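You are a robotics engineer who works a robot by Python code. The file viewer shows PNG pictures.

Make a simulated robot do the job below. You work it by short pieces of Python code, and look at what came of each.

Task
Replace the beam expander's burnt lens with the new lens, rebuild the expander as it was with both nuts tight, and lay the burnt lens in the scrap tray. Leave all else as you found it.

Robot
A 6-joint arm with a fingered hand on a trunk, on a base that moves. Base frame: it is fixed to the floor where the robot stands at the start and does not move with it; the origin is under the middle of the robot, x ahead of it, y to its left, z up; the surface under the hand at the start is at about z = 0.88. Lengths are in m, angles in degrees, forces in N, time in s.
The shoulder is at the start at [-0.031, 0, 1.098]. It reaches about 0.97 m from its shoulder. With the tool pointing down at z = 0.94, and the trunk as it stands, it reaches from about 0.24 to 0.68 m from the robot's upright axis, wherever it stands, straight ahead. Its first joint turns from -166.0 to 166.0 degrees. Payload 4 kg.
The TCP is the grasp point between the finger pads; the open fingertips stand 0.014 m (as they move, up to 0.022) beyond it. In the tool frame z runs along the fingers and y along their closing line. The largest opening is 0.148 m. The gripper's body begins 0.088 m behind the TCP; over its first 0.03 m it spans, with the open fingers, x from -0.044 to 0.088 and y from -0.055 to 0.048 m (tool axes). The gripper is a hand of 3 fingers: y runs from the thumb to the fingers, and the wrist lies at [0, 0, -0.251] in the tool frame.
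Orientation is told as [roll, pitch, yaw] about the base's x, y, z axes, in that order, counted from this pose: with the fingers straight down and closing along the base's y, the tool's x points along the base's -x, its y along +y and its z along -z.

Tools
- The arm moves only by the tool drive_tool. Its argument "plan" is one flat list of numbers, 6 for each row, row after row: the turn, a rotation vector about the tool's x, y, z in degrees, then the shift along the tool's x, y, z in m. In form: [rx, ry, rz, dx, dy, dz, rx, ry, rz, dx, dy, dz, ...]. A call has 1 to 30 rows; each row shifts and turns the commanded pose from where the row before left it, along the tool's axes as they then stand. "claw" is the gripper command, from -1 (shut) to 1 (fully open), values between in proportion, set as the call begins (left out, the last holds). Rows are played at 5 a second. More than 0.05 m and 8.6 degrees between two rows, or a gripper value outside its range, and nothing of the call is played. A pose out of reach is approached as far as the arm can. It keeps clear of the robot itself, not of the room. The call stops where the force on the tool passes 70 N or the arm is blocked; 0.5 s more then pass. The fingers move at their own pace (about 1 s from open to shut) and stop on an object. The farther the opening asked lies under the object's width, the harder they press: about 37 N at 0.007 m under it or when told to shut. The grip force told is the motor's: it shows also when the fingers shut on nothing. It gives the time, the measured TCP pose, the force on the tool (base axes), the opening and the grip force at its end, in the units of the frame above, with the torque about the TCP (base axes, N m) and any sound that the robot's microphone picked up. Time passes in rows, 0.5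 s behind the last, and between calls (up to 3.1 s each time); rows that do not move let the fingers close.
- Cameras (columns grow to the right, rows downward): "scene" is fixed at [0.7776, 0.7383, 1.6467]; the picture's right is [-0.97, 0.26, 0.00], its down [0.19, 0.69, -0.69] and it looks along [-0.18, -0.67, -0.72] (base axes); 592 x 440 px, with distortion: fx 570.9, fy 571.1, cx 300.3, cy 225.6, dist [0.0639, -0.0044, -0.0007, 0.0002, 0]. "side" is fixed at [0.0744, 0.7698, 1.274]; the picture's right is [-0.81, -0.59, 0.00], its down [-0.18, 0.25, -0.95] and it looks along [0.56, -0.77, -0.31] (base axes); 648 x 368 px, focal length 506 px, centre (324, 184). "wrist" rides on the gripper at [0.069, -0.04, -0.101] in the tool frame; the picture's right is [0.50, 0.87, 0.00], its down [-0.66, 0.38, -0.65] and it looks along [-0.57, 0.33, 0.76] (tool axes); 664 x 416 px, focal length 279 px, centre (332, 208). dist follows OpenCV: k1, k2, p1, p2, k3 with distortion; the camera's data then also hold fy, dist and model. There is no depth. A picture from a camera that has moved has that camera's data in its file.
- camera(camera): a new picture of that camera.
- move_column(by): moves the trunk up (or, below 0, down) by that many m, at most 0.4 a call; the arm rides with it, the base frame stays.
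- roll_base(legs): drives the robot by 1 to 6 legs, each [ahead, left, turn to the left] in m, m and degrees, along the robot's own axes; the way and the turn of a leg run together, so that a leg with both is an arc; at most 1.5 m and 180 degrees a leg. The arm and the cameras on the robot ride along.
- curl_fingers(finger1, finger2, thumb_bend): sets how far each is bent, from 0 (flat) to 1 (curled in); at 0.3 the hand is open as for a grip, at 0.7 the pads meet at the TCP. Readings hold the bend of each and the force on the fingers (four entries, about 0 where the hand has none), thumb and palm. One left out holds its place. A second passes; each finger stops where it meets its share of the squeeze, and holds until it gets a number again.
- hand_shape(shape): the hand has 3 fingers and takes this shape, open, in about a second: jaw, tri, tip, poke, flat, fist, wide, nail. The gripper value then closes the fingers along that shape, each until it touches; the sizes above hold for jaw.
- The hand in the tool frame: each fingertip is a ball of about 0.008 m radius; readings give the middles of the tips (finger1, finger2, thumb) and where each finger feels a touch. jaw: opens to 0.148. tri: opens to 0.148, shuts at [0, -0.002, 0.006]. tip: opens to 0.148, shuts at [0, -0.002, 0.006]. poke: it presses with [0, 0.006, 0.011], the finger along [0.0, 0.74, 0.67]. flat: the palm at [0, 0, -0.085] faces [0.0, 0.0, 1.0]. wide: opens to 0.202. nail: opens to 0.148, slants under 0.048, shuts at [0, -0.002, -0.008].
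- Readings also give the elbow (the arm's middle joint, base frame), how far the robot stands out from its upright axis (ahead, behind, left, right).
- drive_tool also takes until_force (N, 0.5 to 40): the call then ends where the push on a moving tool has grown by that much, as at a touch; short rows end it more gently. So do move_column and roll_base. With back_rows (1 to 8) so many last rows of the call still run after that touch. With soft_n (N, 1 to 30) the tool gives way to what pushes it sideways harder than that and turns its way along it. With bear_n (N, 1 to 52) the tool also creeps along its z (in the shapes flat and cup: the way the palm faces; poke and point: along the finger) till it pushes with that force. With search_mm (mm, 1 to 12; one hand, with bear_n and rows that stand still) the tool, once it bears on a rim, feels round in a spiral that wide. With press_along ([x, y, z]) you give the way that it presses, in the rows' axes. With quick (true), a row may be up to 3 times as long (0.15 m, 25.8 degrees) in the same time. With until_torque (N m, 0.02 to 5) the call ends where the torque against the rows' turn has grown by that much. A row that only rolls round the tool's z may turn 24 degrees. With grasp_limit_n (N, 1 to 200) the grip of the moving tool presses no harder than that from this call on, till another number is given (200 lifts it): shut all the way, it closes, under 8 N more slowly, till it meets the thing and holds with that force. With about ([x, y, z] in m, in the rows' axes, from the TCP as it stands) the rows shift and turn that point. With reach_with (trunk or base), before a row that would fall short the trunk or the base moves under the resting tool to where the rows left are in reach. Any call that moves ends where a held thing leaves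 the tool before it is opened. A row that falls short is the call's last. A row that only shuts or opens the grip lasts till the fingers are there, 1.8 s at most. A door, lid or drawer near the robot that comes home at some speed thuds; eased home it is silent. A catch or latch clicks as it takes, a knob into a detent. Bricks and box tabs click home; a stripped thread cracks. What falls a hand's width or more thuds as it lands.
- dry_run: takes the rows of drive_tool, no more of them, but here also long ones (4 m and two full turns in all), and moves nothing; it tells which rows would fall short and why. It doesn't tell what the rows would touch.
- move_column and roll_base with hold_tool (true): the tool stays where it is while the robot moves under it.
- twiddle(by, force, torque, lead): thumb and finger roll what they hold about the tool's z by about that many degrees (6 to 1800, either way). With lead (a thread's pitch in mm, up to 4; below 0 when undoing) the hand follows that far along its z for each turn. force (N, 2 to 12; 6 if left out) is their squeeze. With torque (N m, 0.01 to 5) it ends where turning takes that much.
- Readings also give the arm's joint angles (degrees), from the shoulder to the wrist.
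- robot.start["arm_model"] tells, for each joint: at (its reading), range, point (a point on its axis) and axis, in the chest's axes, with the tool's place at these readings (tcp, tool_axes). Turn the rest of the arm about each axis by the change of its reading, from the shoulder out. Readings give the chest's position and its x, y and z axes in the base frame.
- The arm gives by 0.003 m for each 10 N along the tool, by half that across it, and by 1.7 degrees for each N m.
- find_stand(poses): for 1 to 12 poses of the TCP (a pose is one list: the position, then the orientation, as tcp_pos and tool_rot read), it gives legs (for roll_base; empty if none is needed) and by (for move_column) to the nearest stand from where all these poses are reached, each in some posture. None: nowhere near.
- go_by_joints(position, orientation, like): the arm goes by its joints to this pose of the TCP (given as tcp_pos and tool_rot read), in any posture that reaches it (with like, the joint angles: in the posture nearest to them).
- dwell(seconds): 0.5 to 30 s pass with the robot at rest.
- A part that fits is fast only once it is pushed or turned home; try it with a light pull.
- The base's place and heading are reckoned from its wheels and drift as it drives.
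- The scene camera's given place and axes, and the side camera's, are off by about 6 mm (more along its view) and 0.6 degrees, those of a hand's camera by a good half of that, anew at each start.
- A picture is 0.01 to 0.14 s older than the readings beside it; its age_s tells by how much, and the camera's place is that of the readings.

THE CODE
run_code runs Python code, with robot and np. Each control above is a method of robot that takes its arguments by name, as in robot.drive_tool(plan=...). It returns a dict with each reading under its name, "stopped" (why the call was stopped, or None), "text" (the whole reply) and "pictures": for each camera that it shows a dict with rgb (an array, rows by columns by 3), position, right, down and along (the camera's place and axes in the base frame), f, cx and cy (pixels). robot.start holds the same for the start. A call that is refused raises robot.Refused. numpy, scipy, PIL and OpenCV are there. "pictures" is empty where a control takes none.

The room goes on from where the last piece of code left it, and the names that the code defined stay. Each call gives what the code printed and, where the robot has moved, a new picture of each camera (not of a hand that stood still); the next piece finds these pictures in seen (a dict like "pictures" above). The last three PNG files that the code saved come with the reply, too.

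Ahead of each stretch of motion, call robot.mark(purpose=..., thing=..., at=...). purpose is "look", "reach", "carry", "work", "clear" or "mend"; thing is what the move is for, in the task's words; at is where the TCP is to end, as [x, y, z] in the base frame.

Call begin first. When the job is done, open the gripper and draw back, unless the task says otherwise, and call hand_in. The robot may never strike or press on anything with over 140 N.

Request:
begin()

```text
The code runs in /workdir/runs/start0.
time: 0.0
tcp_pos: [0.3291, -0.1029, 1.118]
tool_rot: [0.0, 0.0, 0.0]
force: [0.0, 0.5, -0.3]
torque: [0.0, -0.02, -0.02]
width: 0.1476
gripper_force: 0.1
shape: jaw
bend: [0.3, 0.3, 0.3]
finger forces: [0.0, 0.0, 0.0, 0.0, 0.0, 0.0]
fingertips: [[0.0715, 0.0414, 0.0062], [-0.0709, 0.0411, 0.0062], [-0.0001, -0.0814, 0.0054]]
joint angles: [18.1, -7.7, 0.0, 112.9, 3.0, 66.4, -109.1]
elbow: [0.016, 0.0013, 1.4723]
trunk travel left (down, up): [-0.25, 0.067]
robot x, y, heading: [-0.0001, -0.0009, -0.3]
stands out: [0.413, 0.293, 0.343, 0.26]
chest position: [-0.0604, -0.0002, 1.1028]
chest axes: [[0.988, 0.0, -0.1541], [0.0, 1.0, 0.0], [0.1541, 0.0, 0.988]]
at 0 s; pictures: scene, wrist, side
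```

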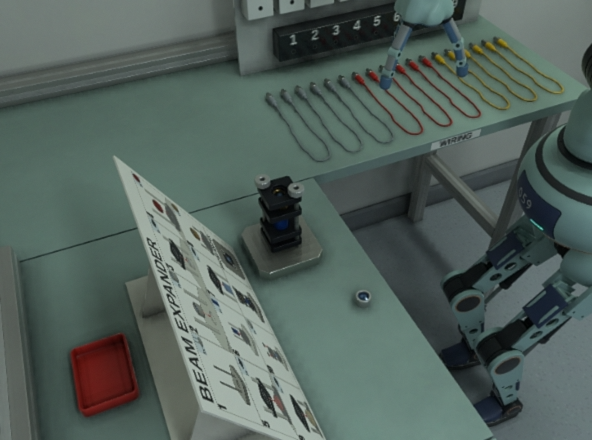

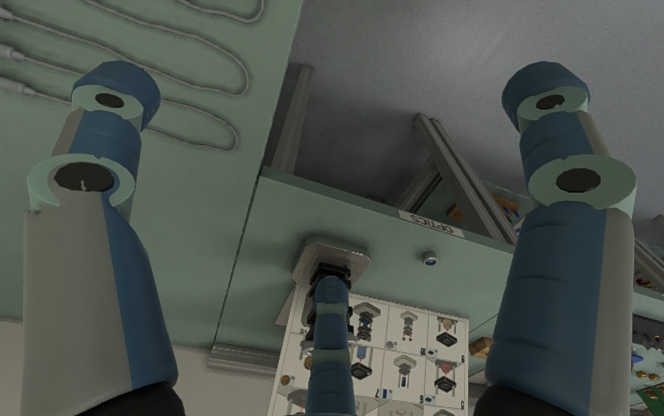

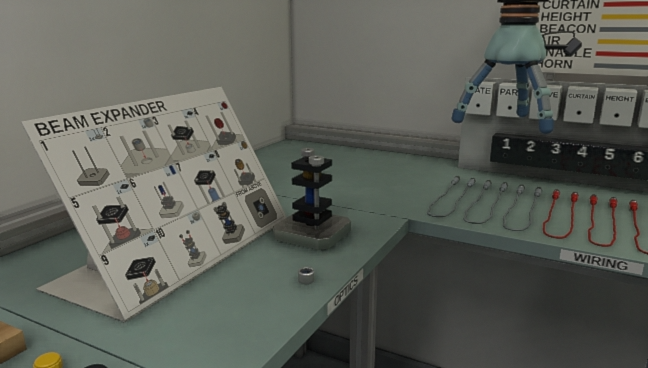

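```python
from PIL import Image
import cv2, os
print(robot.start.keys())
for k,v in robot.start['pictures'].items():
    print(k,{a:(b if a!='rgb' else b.shape) for a,b in v.items()})
print(robot.start['arm_model'])
def crop(p,box,s,name):
    im=Image.fromarray(p['rgb'] if isinstance(p,dict) else p).crop(box)
    im=im.resize((int(im.width*s),int(im.height*s)),Image.BICUBIC); im.save(name); return im
P=robot.start['pictures']
crop(P['side'],(20,80,300,325),4.5,'a.png')
crop(P['side'],(260,135,370,295),7,'b.png')
crop(P['scene'],(220,160,390,320),7,'c.png')
print(os.listdir('.'))
```

```text
dict_keys(['stopped', 'text', 'time', 'tcp_pos', 'tool_rot', 'force', 'torque', 'width', 'gripper_force', 'shape', 'bend', 'finger forces', 'fingertips', 'joint angles', 'elbow', 'trunk travel left (down, up)', 'robot x, y, heading', 'stands out', 'chest position', 'chest axes', 'pictures', 'arm_model'])
scene {'position': array([0.7776, 0.7383, 1.6467]), 'right': array([-0.9655,  0.2604,  0.    ]), 'down': array([ 0.1874,  0.6949, -0.6943]), 'along': array([-0.1808, -0.6703, -0.7197]), 'f': 570.9, 'cx': 300.3, 'cy': 225.6, 'fy': 571.1, 'dist': array([ 0.0639, -0.0044, -0.0007,  0.0002,  0.    ]), 'model': 'radial', 'age_s': 0.025, 'rgb': (440, 592, 3)}
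wrist {'position': array([ 0.2618, -0.1421,  1.2179]), 'right': array([-4.996e-01,  8.664e-01,  2.000e-04]), 'down': array([0.6556, 0.3778, 0.6538]), 'along': array([ 0.5663,  0.3267, -0.7566]), 'f': 279.2, 'cx': 332.0, 'cy': 208.0, 'age_s': 0.017, 'rgb': (416, 664, 3)}
side {'position': array([0.0744, 0.7698, 1.274 ]), 'right': array([-0.8076, -0.5897,  0.    ]), 'down': array([-0.1821,  0.2494, -0.9511]), 'along': array([ 0.5609, -0.7682, -0.3088]), 'f': 505.5, 'cx': 324.0, 'cy': 184.0, 'age_s': 0.014, 'rgb': (368, 648, 3)}
{'at': [18.13, -7.69, 0.0, 112.87, 3.0, 66.39, -109.13], 'range': [[-164.0, 164.0], [-84.0, 118.0], [0.0, 0.0], [2.0, 147.0], [-164.0, 164.0], [-115.0, 115.0], [-172.0, 172.0]], 'point': [[0.03, 0.0, -0.1675], [0.03, 0.0, 0.0], [0.0157, 0.0047, 0.1113], [0.0182, 0.0039, 0.3761], [0.1291, -0.0325, 0.3838], [0.3447, -0.1031, 0.3223], [0.3555, -0.1031, 0.2531]], 'axis': [[0.0, 0.0, -1.0], [0.3112, 0.9503, 0.0], [0.0, 0.0, 0.0], [0.3112, 0.9503, 0.0], [0.9171, -0.3004, -0.262], [0.3239, 0.9448, 0.0505], [0.1544, -0.0001, -0.988]], 'slides': [False, False, False, False, False, False, False], 'tcp': [0.3834, -0.1031, 0.0746], 'tool_axes': [[-0.988, 0.0001, -0.1544], [0.0001, 1.0, 0.0], [0.1544, -0.0001, -0.988]]}
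['now.json', '.link', '.new', 'a.png', '.mark', 'c.png', '.shown', 'printed.txt', 'pics', 'b.png']
at 0 s; pictures: a.png, b.png, c.png
```

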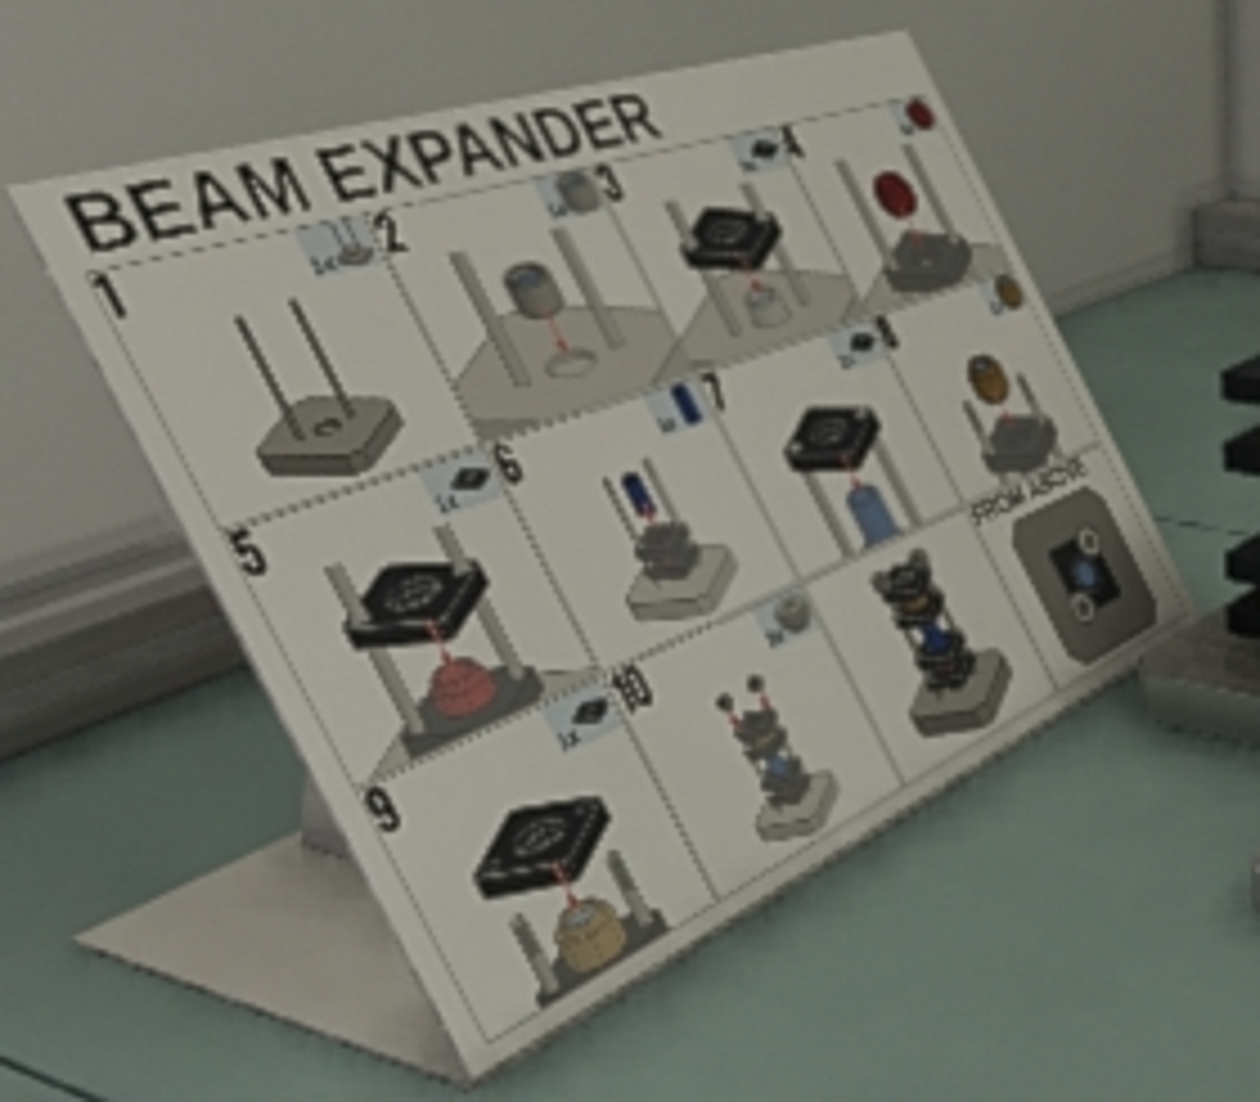

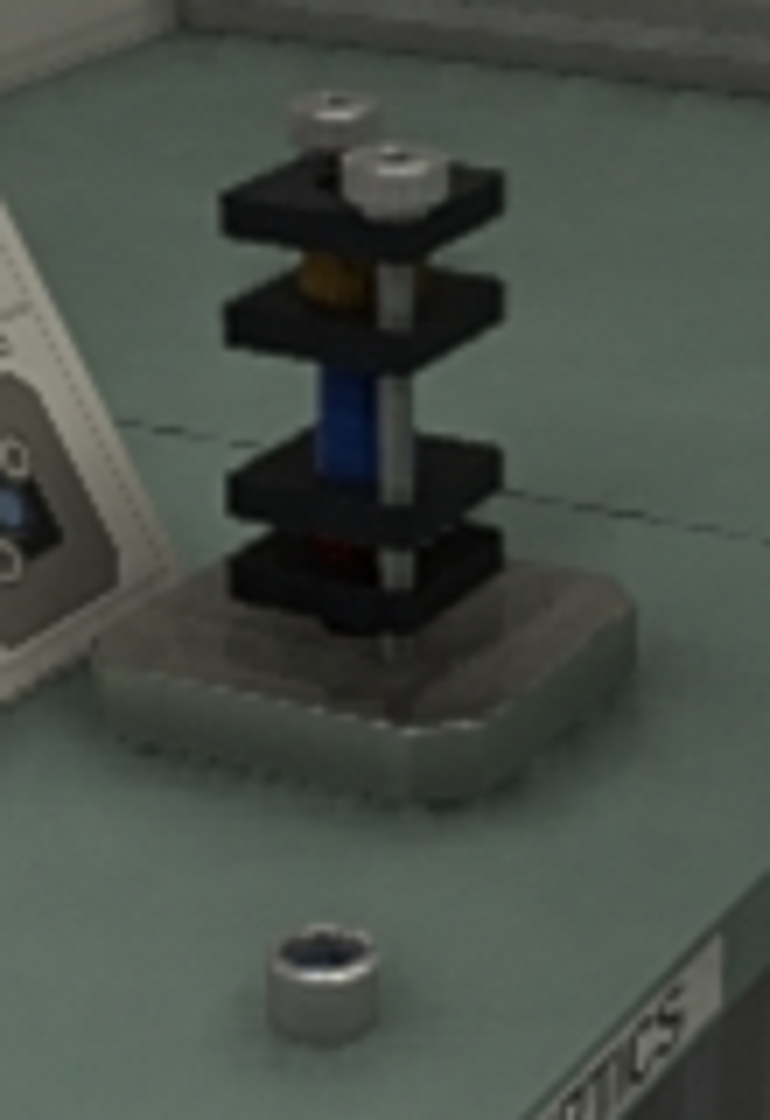

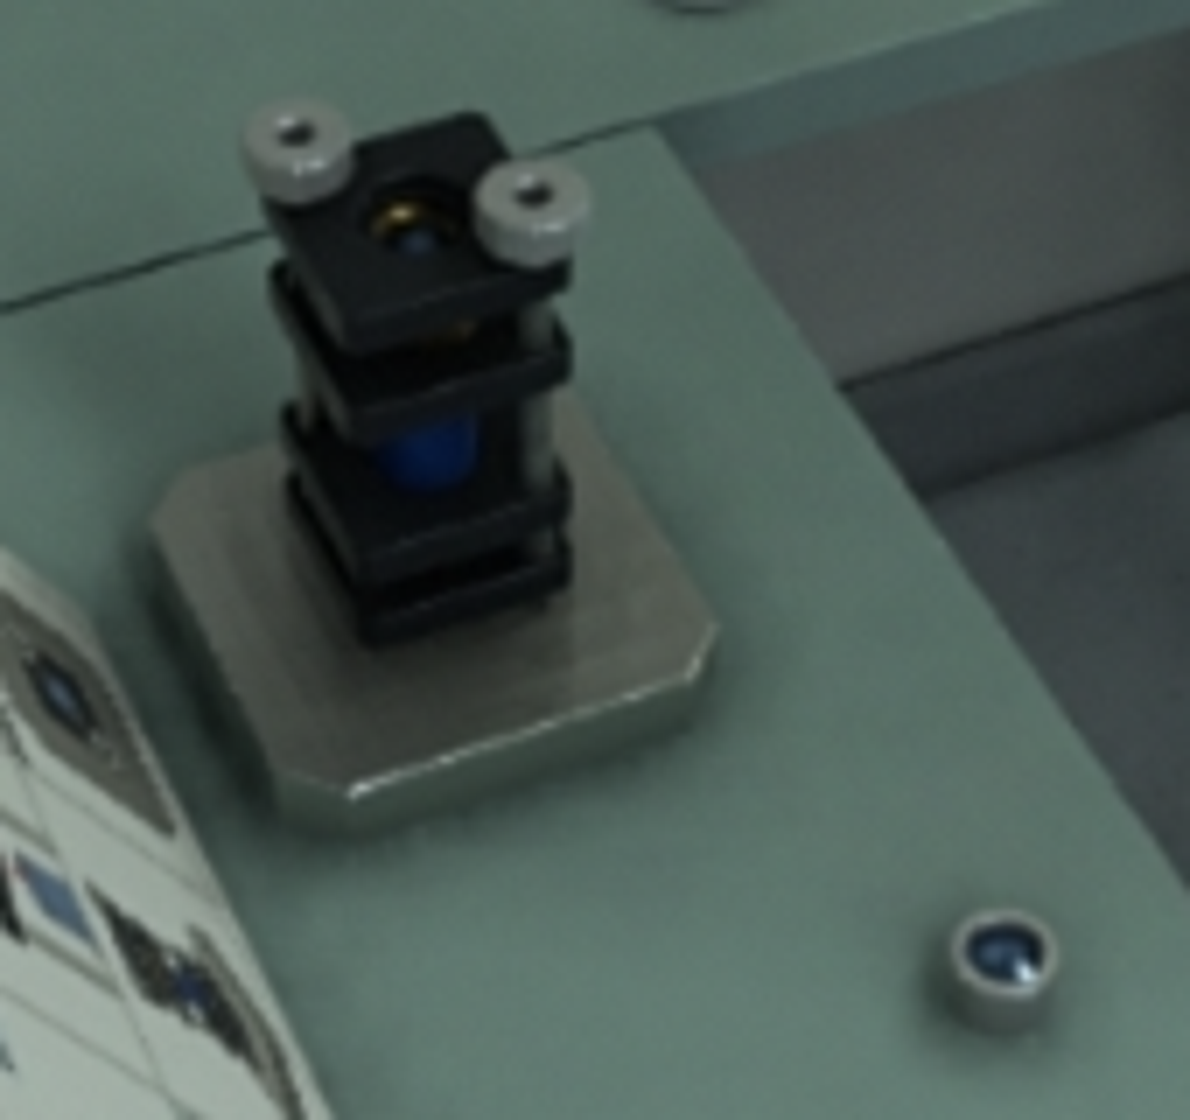

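```python
def avg(cam,n=8):
    ps=[robot.camera(camera=cam)['pictures'][cam] for i in range(n)]
    p=dict(ps[-1]); p['rgb']=np.mean([q['rgb'].astype(float) for q in ps],0).round().astype(np.uint8); return p
r=robot.camera(camera='scene'); print(r['text'])
S0={c:avg(c) for c in ['scene','side','wrist']}
def crop(p,box,s,name=None,g=1.0):
    a=p['rgb'] if isinstance(p,dict) else p
    a=(255*(a/255.)**g).astype(np.uint8)
    im=Image.fromarray(a).crop(box)
    im=im.resize((int(im.width*s),int(im.height*s)),Image.LANCZOS)
    if name: im.save(name)
    return im
crop(S0['wrist'],(260,220,490,416),5.5,'a.png',0.7)
crop(S0['side'],(260,135,370,295),7,'b.png',0.6)
crop(S0['scene'],(60,140,390,440),3.8,'c.png',0.7)
```

```text
taken
at 0 s; pictures: a.png, b.png, c.png
```

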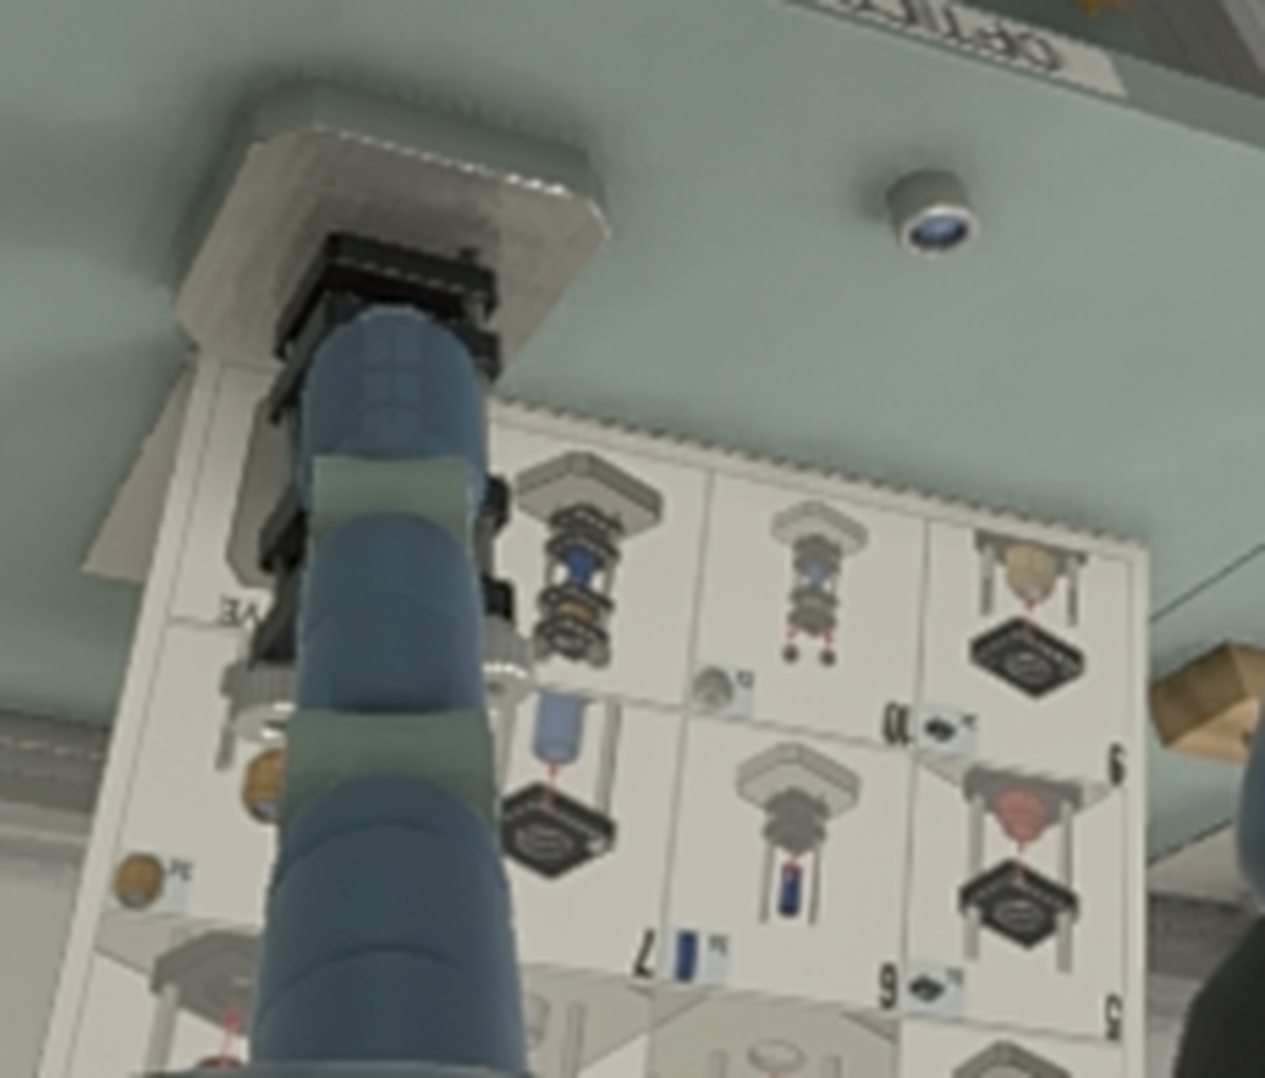

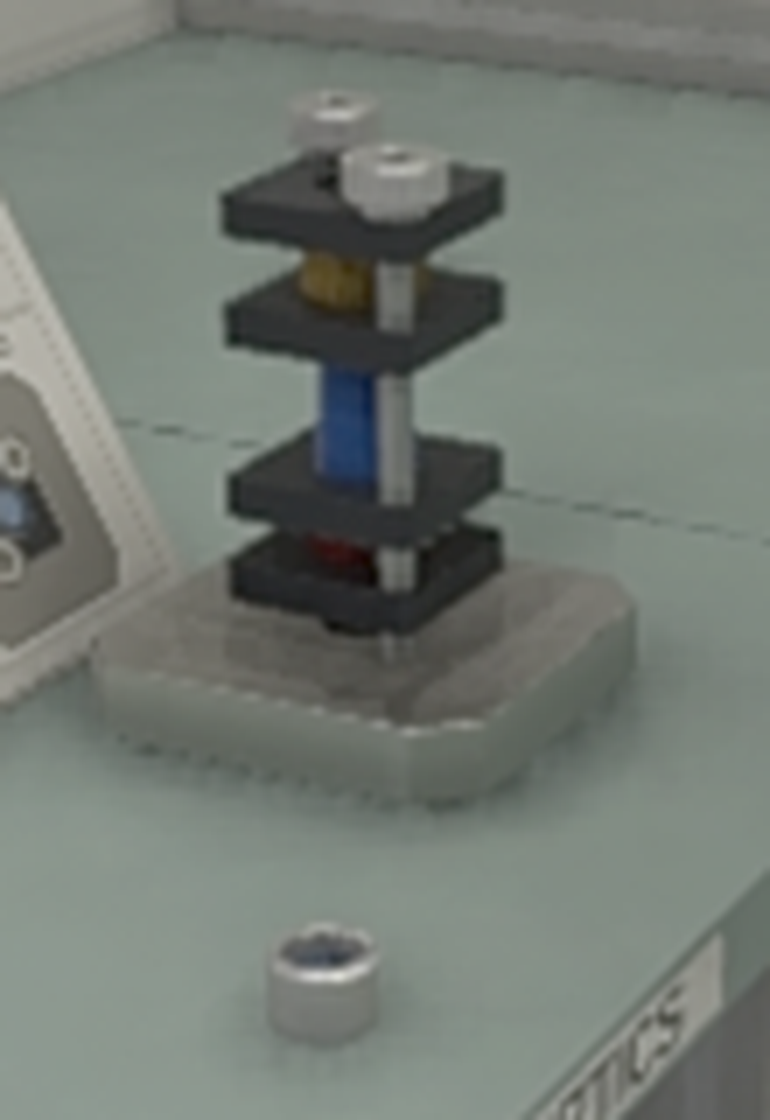

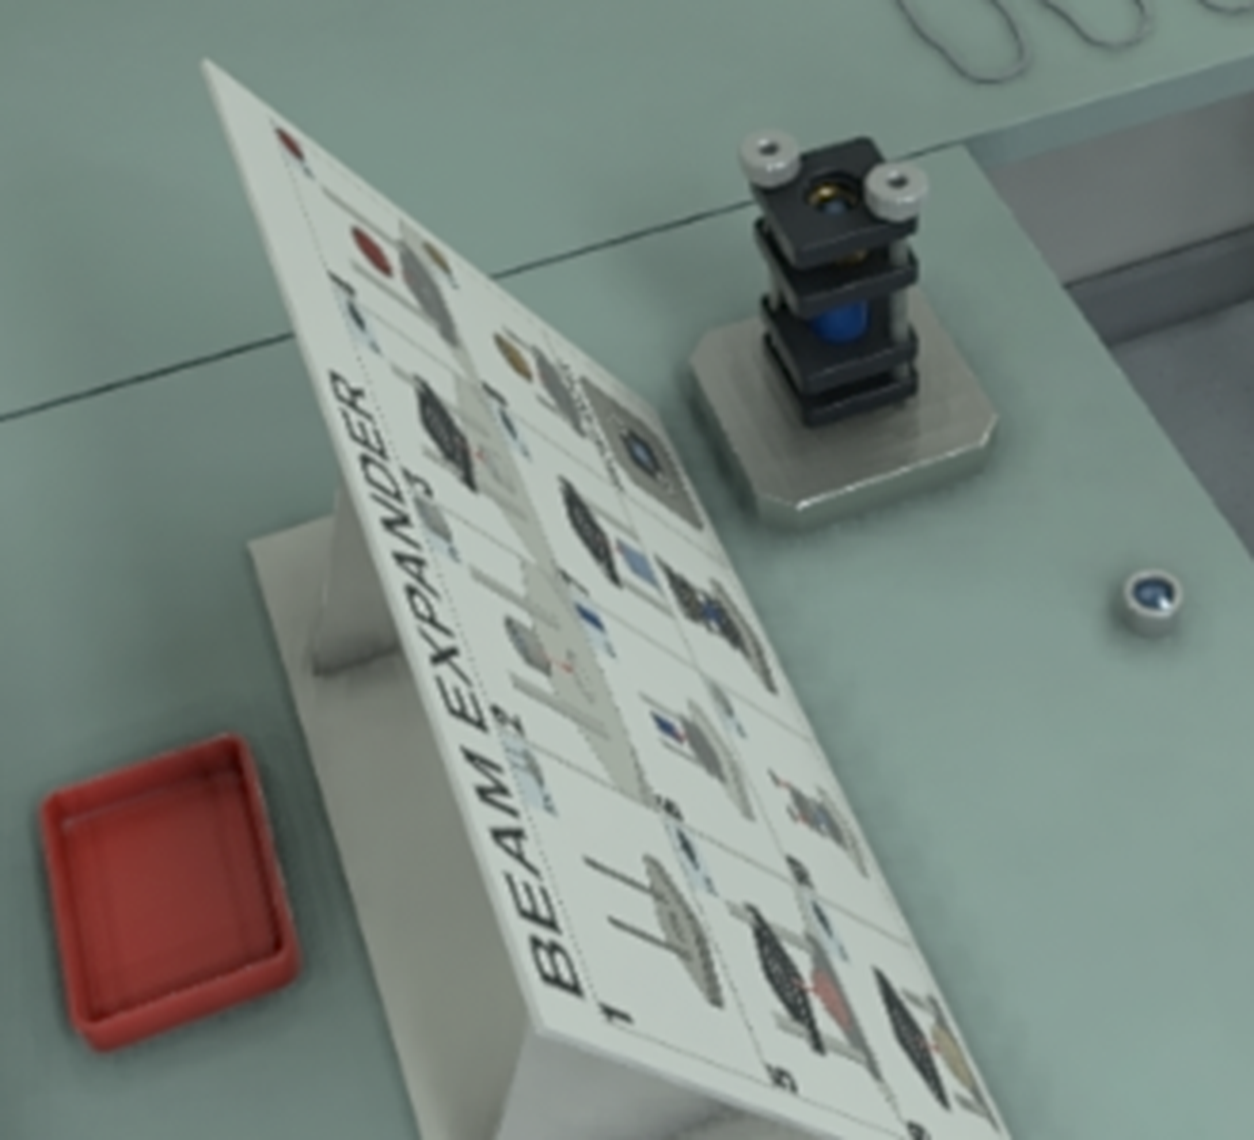

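```python
from scipy.spatial.transform import Rotation as Rot
from scipy.optimize import least_squares
def ray(p,uv):
    u,v=uv; x=(u-p['cx'])/p['f']; y=(v-p['cy'])/p.get('fy',p['f'])
    if 'dist' in p:
        x,y=cv2.undistortPoints(np.array([[[x,y]]],float),np.eye(3),np.array(p['dist'],float))[0,0]
    d=np.array(p['along'])+x*np.array(p['right'])+y*np.array(p['down']); return np.array(p['position'],float),d/np.linalg.norm(d)
def proj(p,X):
    X=np.atleast_2d(np.array(X,float))-p['position']; z=X@p['along']; x=X@p['right']/z; y=X@p['down']/z
    if 'dist' in p:
        k1,k2,p1,p2,k3=p['dist']; r2=x*x+y*y; s=1+k1*r2+k2*r2*r2+k3*r2**3
        x,y=x*s+2*p1*x*y+p2*(r2+2*x*x),y*s+p1*(r2+2*y*y)+2*p2*x*y
    return np.stack([p['cx']+p['f']*x,p['cy']+p.get('fy',p['f'])*y],-1).squeeze()
def tri(*obs):
    A=np.zeros((3,3));b=np.zeros(3);rs=[ray(p,uv) for p,uv in obs]
    for o,d in rs: M=np.eye(3)-np.outer(d,d);A+=M;b+=M@o
    X=np.linalg.solve(A,b); return X,[round(float(np.linalg.norm(np.cross(X-o,d))),4) for o,d in rs]
def onz(p,uv,z):
    o,d=ray(p,uv); return o+d*(z-o[2])/d[2]
np.set_printoptions(precision=4,suppress=True,linewidth=150)
sc,sd,wr=S0['scene'],S0['side'],S0['wrist']
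fs=lambda U,V:(260+U/7,135+V/7); fc=lambda U,V:(220+U/7,160+V/7); fw=lambda U,V:(260+U/5.5,220+V/5.5); fc2=lambda U,V:(60+U/3.8,140+V/3.8)
print('nutA',tri((sd,fs(335,103)),(sc,fc(296,133))))
print('nutB',tri((sd,fs(395,158)),(sc,fc(533,195))))
print('nutB',tri((sd,fs(395,158)),(sc,fc(533,195)),(wr,fw(497,688))))
print('lens',tri((sd,fs(324,948)),(sc,fc(1004,953))))
print('lens',tri((sd,fs(324,948)),(sc,fc(1004,953)),(wr,fw(939,230))))
print('plate corner +x+y',tri((sd,fs(222,197)),(sc,fc(350,322))))
print('plate corner -x-y',tri((sd,fs(503,172)),(sc,fc(478,112))))
print('board top far',tri((sd,(20+905/4.5,80+30/4.5)),(sc,fc2(205,60))))
print('board top near',tri((sd,(20+8/4.5,80+186/4.5)),(sc,fc2(540,1030))))
print('table corner',tri((sd,(409,220)),(sc,fc(655,125)),(wr,(262,168))))
for uv in [(45,805),(238,735),(298,965),(95,1040)]: print('tray',onz(sc,fc2(*uv),0.90))
for uv in [(250,545),(420,1130),(655,410),(1010,1130)]: print('board foot',onz(sc,fc2(*uv),0.88))
for uv in [(150,520),(185,470),(285,770),(352,795),(695,678),(718,625)]: print('base',onz(sc,fc(*uv),0.90))
for uv in [(655,125),(1190,890)]: print('edge',onz(sc,fc(*uv),0.88))
print(onz(sc,(492,436),.88))
```

```text
nutA (array([0.6514, 0.0404, 1.0344]), [0.0079, 0.0079])
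nutB (array([0.6039, 0.0761, 1.0346]), [0.0075, 0.0075])
nutB (array([0.6027, 0.0831, 1.0403]), [0.0085, 0.0086, 0.0042])
lens (array([0.5254, 0.2085, 0.8909]), [0.0072, 0.0072])
lens (array([0.5242, 0.2138, 0.8961]), [0.008, 0.0079, 0.003])
plate corner +x+y (array([0.6507, 0.0899, 1.0194]), [0.0079, 0.0079])
plate corner -x-y (array([0.6046, 0.0277, 1.0197]), [0.008, 0.008])
board top far (array([0.8626, 0.0558, 1.1387]), [0.008, 0.008])
board top near (array([0.8001, 0.4706, 1.1422]), [0.0048, 0.0048])
table corner (array([ 0.512 , -0.1208,  0.8689]), [0.0101, 0.0094, 0.0043])
tray [0.9848 0.2058 0.9   ]
tray [0.9116 0.1931 0.9   ]
tray [0.895  0.3008 0.9   ]
tray [0.9664 0.3106 0.9   ]
board foot [0.9052 0.0786 0.88  ]
board foot [0.8603 0.3654 0.88  ]
board foot [0.7173 0.0462 0.88  ]
board foot [0.6561 0.4213 0.88  ]
base [0.6974 0.0363 0.9   ]
base [0.6853 0.0212 0.9   ]
base [0.6817 0.1261 0.9   ]
base [0.6679 0.1378 0.9   ]
base [0.5779 0.1237 0.9   ]
base [0.5674 0.1085 0.9   ]
edge [ 0.524  -0.0986  0.88  ]
edge [0.4765 0.2029 0.88  ]
[0.4367 0.4766 0.88  ]
at 0 s; pictures: none, as the robot has not moved
```

```python
crop(sd,(435,0,600,145),7.5,'a.png',0.7)
crop(sc,(400,0,592,440),2.8,'b.png',0.6)
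crop(wr,(0,0,664,416),2,'c.png',0.7)
for n,uv,z in [('foot R toe',(438,358),0.02),('foot L toe',(474,410),0.02),('foot L heel',(522,408),0.02),('knee R',(445,290),0.45),('knee L',(480,350),0.45),('torso',(517,190),0.75),('torso',(517,190),0.85),('wiring edge',(590,90),0.88),('wiring edge',(450,135),0.88)]:
    print(n,onz(sc,uv,z))
def fs_(poses): 
    r=robot.find_stand(poses=poses); return r.get('text')
print(fs_([[0.63,0.06,1.10,0,0,0]]))
print(fs_([[0.94,0.25,0.90,0,0,0]]))
print(fs_([[0.94,0.25,0.90,0,0,0],[0.9,0.25,1.2,0,0,0],[0.63,0.06,1.10,0,0,0]]))
print([m for m in dir(robot) if not m.startswith('_')])
```

```text
foot R toe [ 0.0954 -0.0899  0.02  ]
foot L toe [0.0669 0.0987 0.02  ]
foot L heel [-0.0739  0.1281  0.02  ]
knee R [ 0.1726 -0.0517  0.45  ]
knee L [0.1701 0.1343 0.45  ]
torso [ 0.0419 -0.0767  0.75  ]
torso [0.1239 0.0142 0.85  ]
wiring edge [-0.1908 -0.2266  0.88  ]
wiring edge [ 0.1973 -0.1561  0.88  ]
legs: [[0.15, 0.0, 0.0]]
by: 0.0
legs: [[0.375, 0.15, 0.0]]
by: 0.0
legs: [[0.375, 0.15, 0.0]]
by: 0.0
['Refused', 'start']
at 0 s; pictures: scene, wrist, side, a.png, b.png, c.png
```

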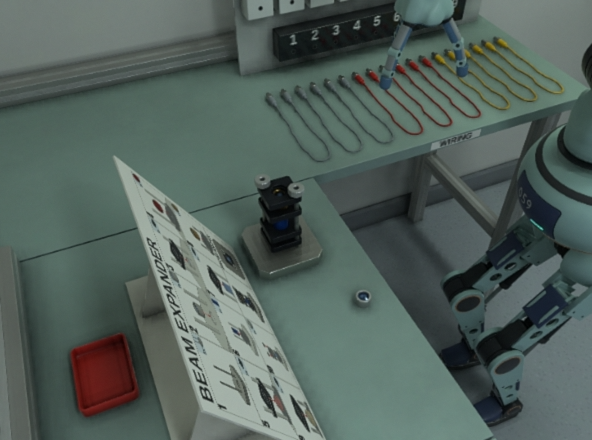

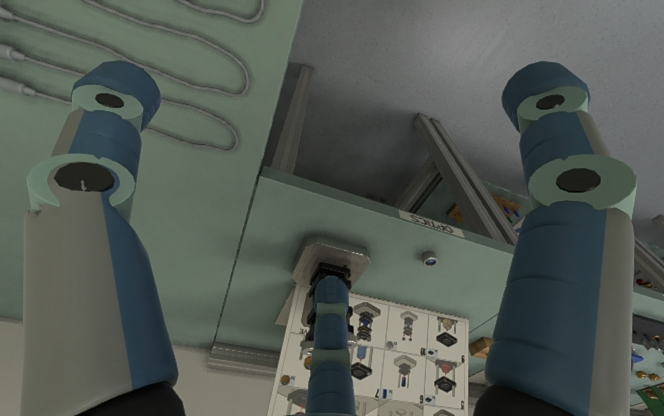

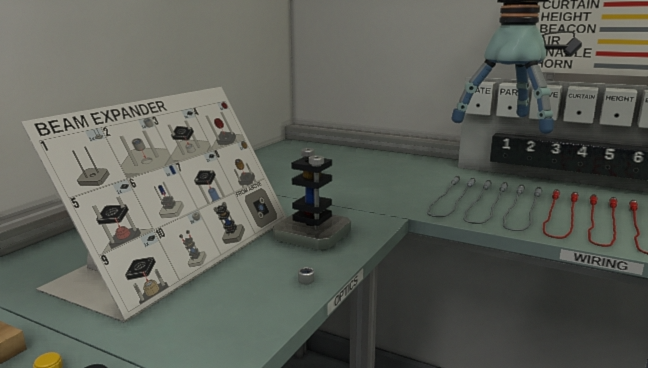

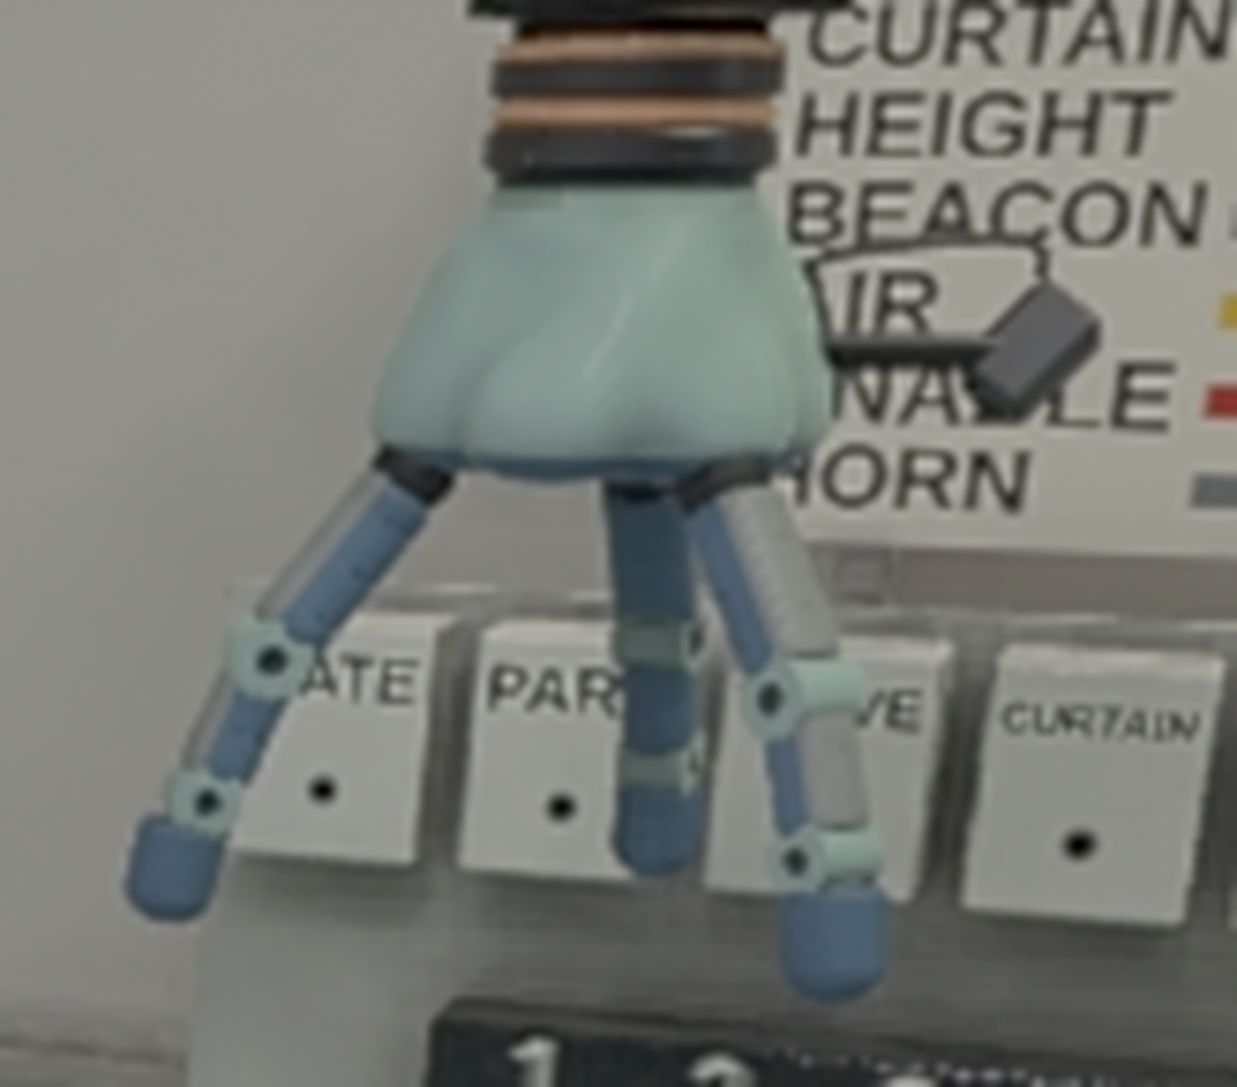

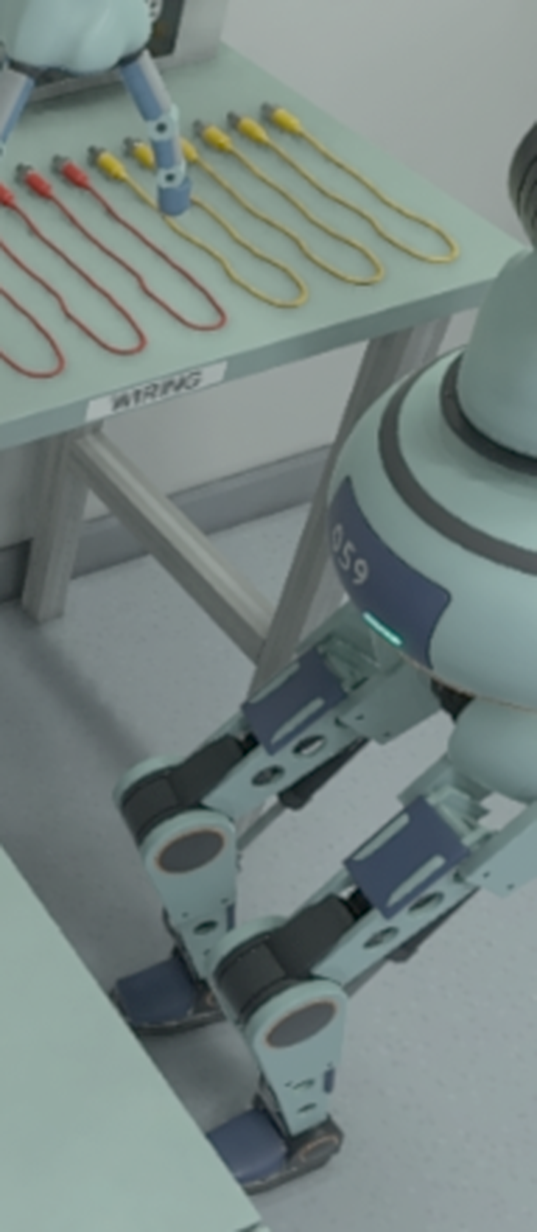

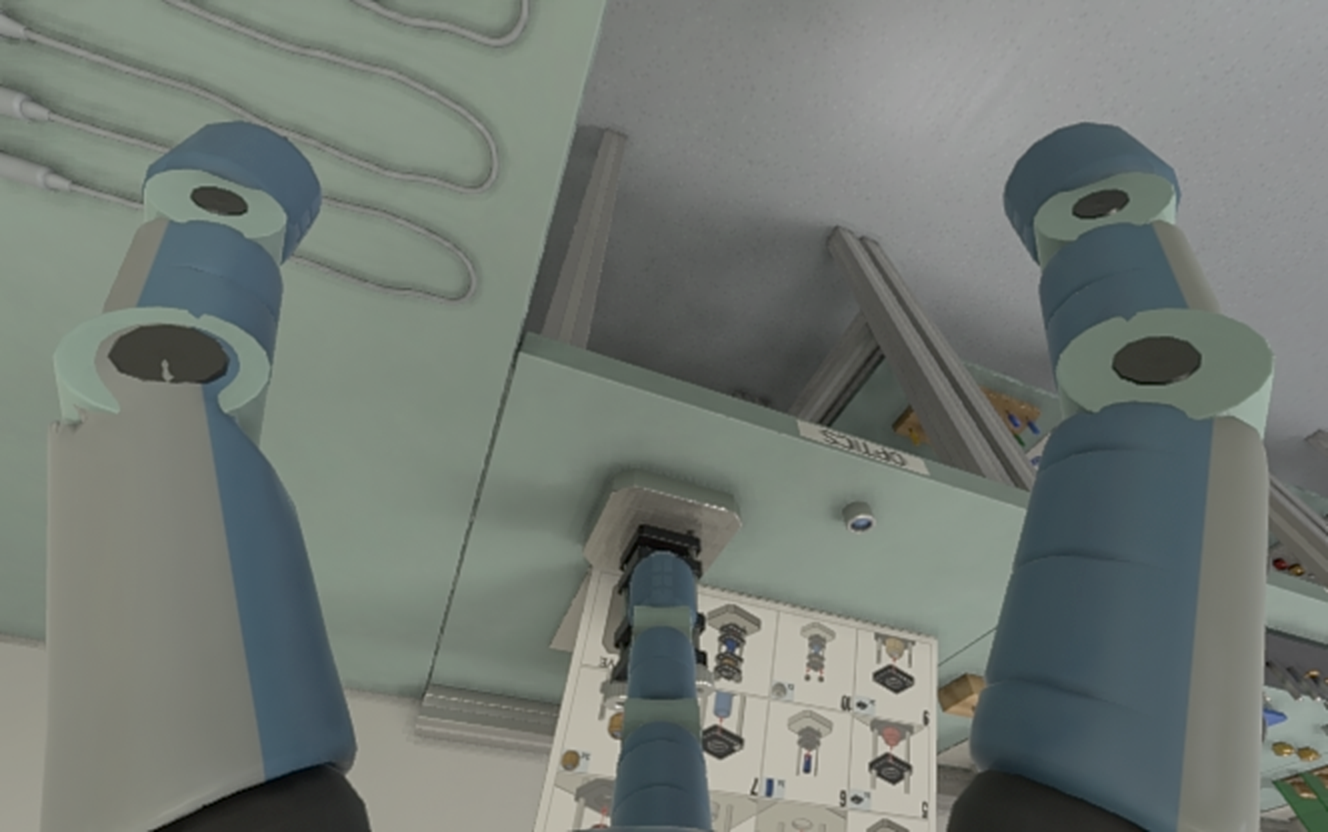

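```python
R0=np.diag([-1.,1,-1])
def Rof(rpy): return Rot.from_euler('xyz',rpy,degrees=True).as_matrix()@R0
def rpyof(R): return Rot.from_matrix(R@R0).as_euler('xyz',degrees=True)
LOG=[]
def show(r,keys=('stopped','time','tcp_pos','tool_rot','force','torque','width','gripper_force','bend','finger forces','fingertips','joint angles')):
    global last
    last=r; LOG.append({k:v for k,v in r.items() if k!='pictures'})
    print('; '.join(f"{k}={r.get(k)}" for k in keys))
    known=set(robot.start.keys())
    ex={k:v for k,v in r.items() if k not in known}
    if ex: print('   extra',ex)
    return r
robot.mark(purpose='reach',thing='beam expander (stand in front of it)',at=[0.50,0.05,1.118])
r=robot.roll_base(legs=[[0.167,0.088,8.7]]); print(r['text']); last=r
S1={c:avg(c,6) for c in ['scene','side','wrist']}
crop(S1['wrist'],(130,130,420,416),4,'a.png',0.7)
```

```text
time: 2.1
tcp_pos: [0.5028, 0.0449, 1.118]
tool_rot: [-0.1, 0.0, 8.6]
force: [0.1, -0.2, 0.0]
torque: [0.02, 0.03, -0.01]
width: 0.1476
gripper_force: 0.1
shape: jaw
bend: [0.3, 0.3, 0.3]
finger forces: [0.0, 0.0, 0.0, 0.2, 0.0, 0.1]
fingertips: [[0.0715, 0.0414, 0.0062], [-0.0709, 0.0411, 0.0062], [-0.0001, -0.0814, 0.0054]]
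joint angles: [18.1, -7.7, 0.0, 112.9, 3.0, 66.4, -109.1]
elbow: [0.1764, 0.1047, 1.4724]
trunk travel left (down, up): [-0.25, 0.067]
robot x, y, heading: [0.1624, 0.0968, 8.6]
stands out: [0.412, 0.293, 0.343, 0.26]
chest position: [0.1025, 0.0887, 1.1034]
chest axes: [[0.9769, 0.1482, -0.1538], [-0.15, 0.9887, 0.0002], [0.1521, 0.0229, 0.9881]]
at 2 s; pictures: scene, wrist, side, a.png
```

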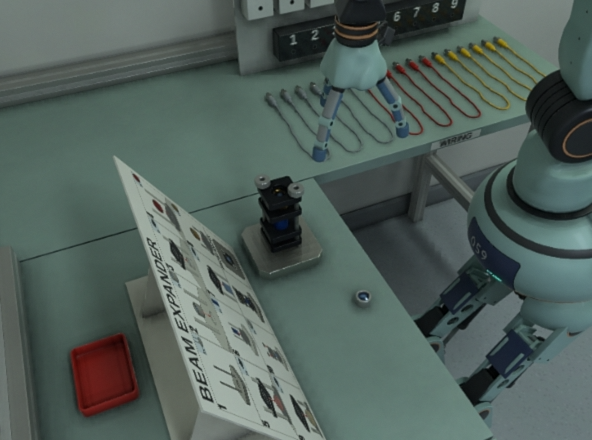

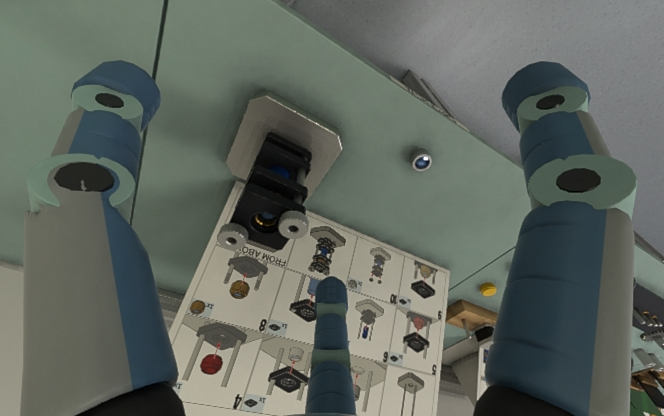

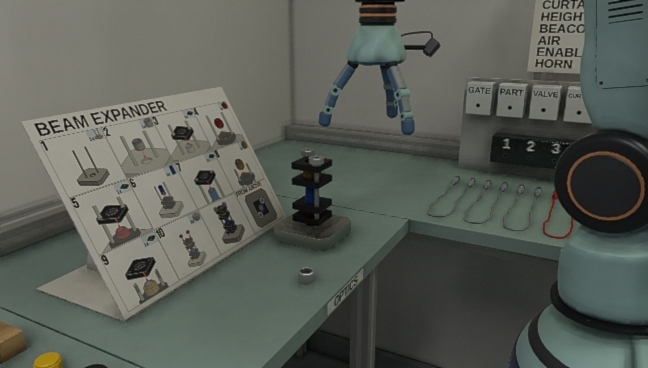

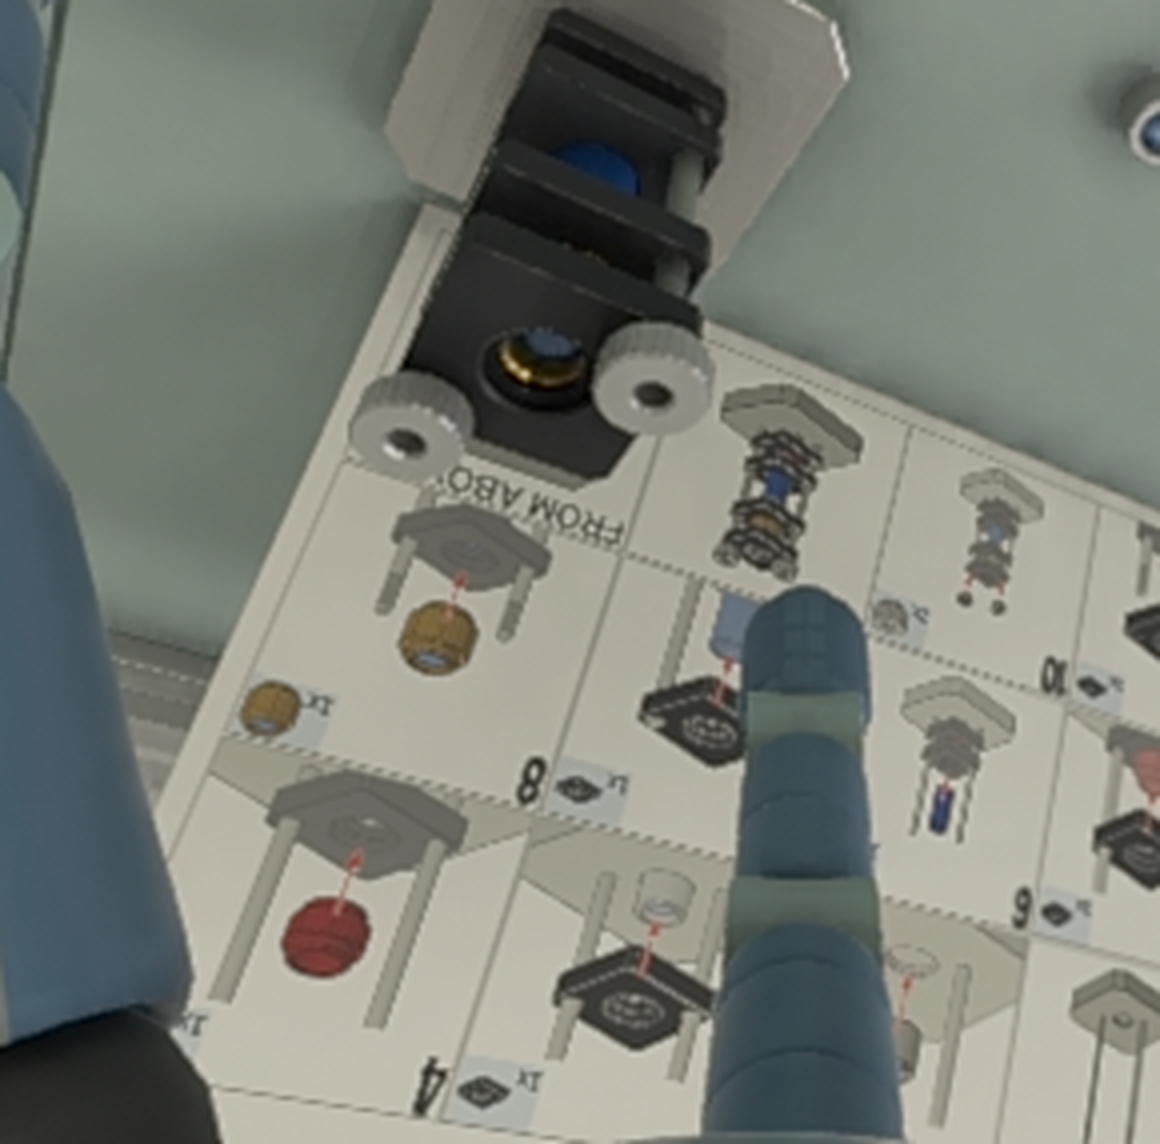

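```python
crop(S1['wrist'],(205,80,355,260),7,'a.png',0.55)
crop(S1['side'],(300,15,450,145),8,'b.png',0.7)
crop(S1['scene'],(295,30,425,170),8,'c.png',0.7)
def pose(r): return np.array(r['tcp_pos'],float),Rof(r['tool_rot'])
for r_,p in [(robot.start,S0['wrist']),(last,S1['wrist'])]:
    t,R=pose(r_); print(R.T@(p['position']-t),R.T@p['right'],R.T@p['down'],R.T@p['along'])
print(robot.start['pictures']['wrist']['position'],S0['wrist']['position'],S1['wrist']['position'])
print(last['tcp_pos'],last['tool_rot'])
```

```text
[ 0.0673 -0.0392 -0.0999] [ 0.4996  0.8664 -0.0002] [-0.6556  0.3778 -0.6538] [-0.5663  0.3267  0.7566]
[ 0.0683 -0.0382 -0.1005] [ 0.5009  0.8654 -0.0012] [-0.6545  0.3779 -0.6547] [-0.5661  0.3288  0.7559]
[ 0.2618 -0.1421  1.2179] [ 0.2618 -0.1421  1.2179] [ 0.441  -0.0029  1.2186]
[0.5028, 0.0449, 1.118] [-0.1, 0.0, 8.6]
at 2 s; pictures: a.png, b.png, c.png
```

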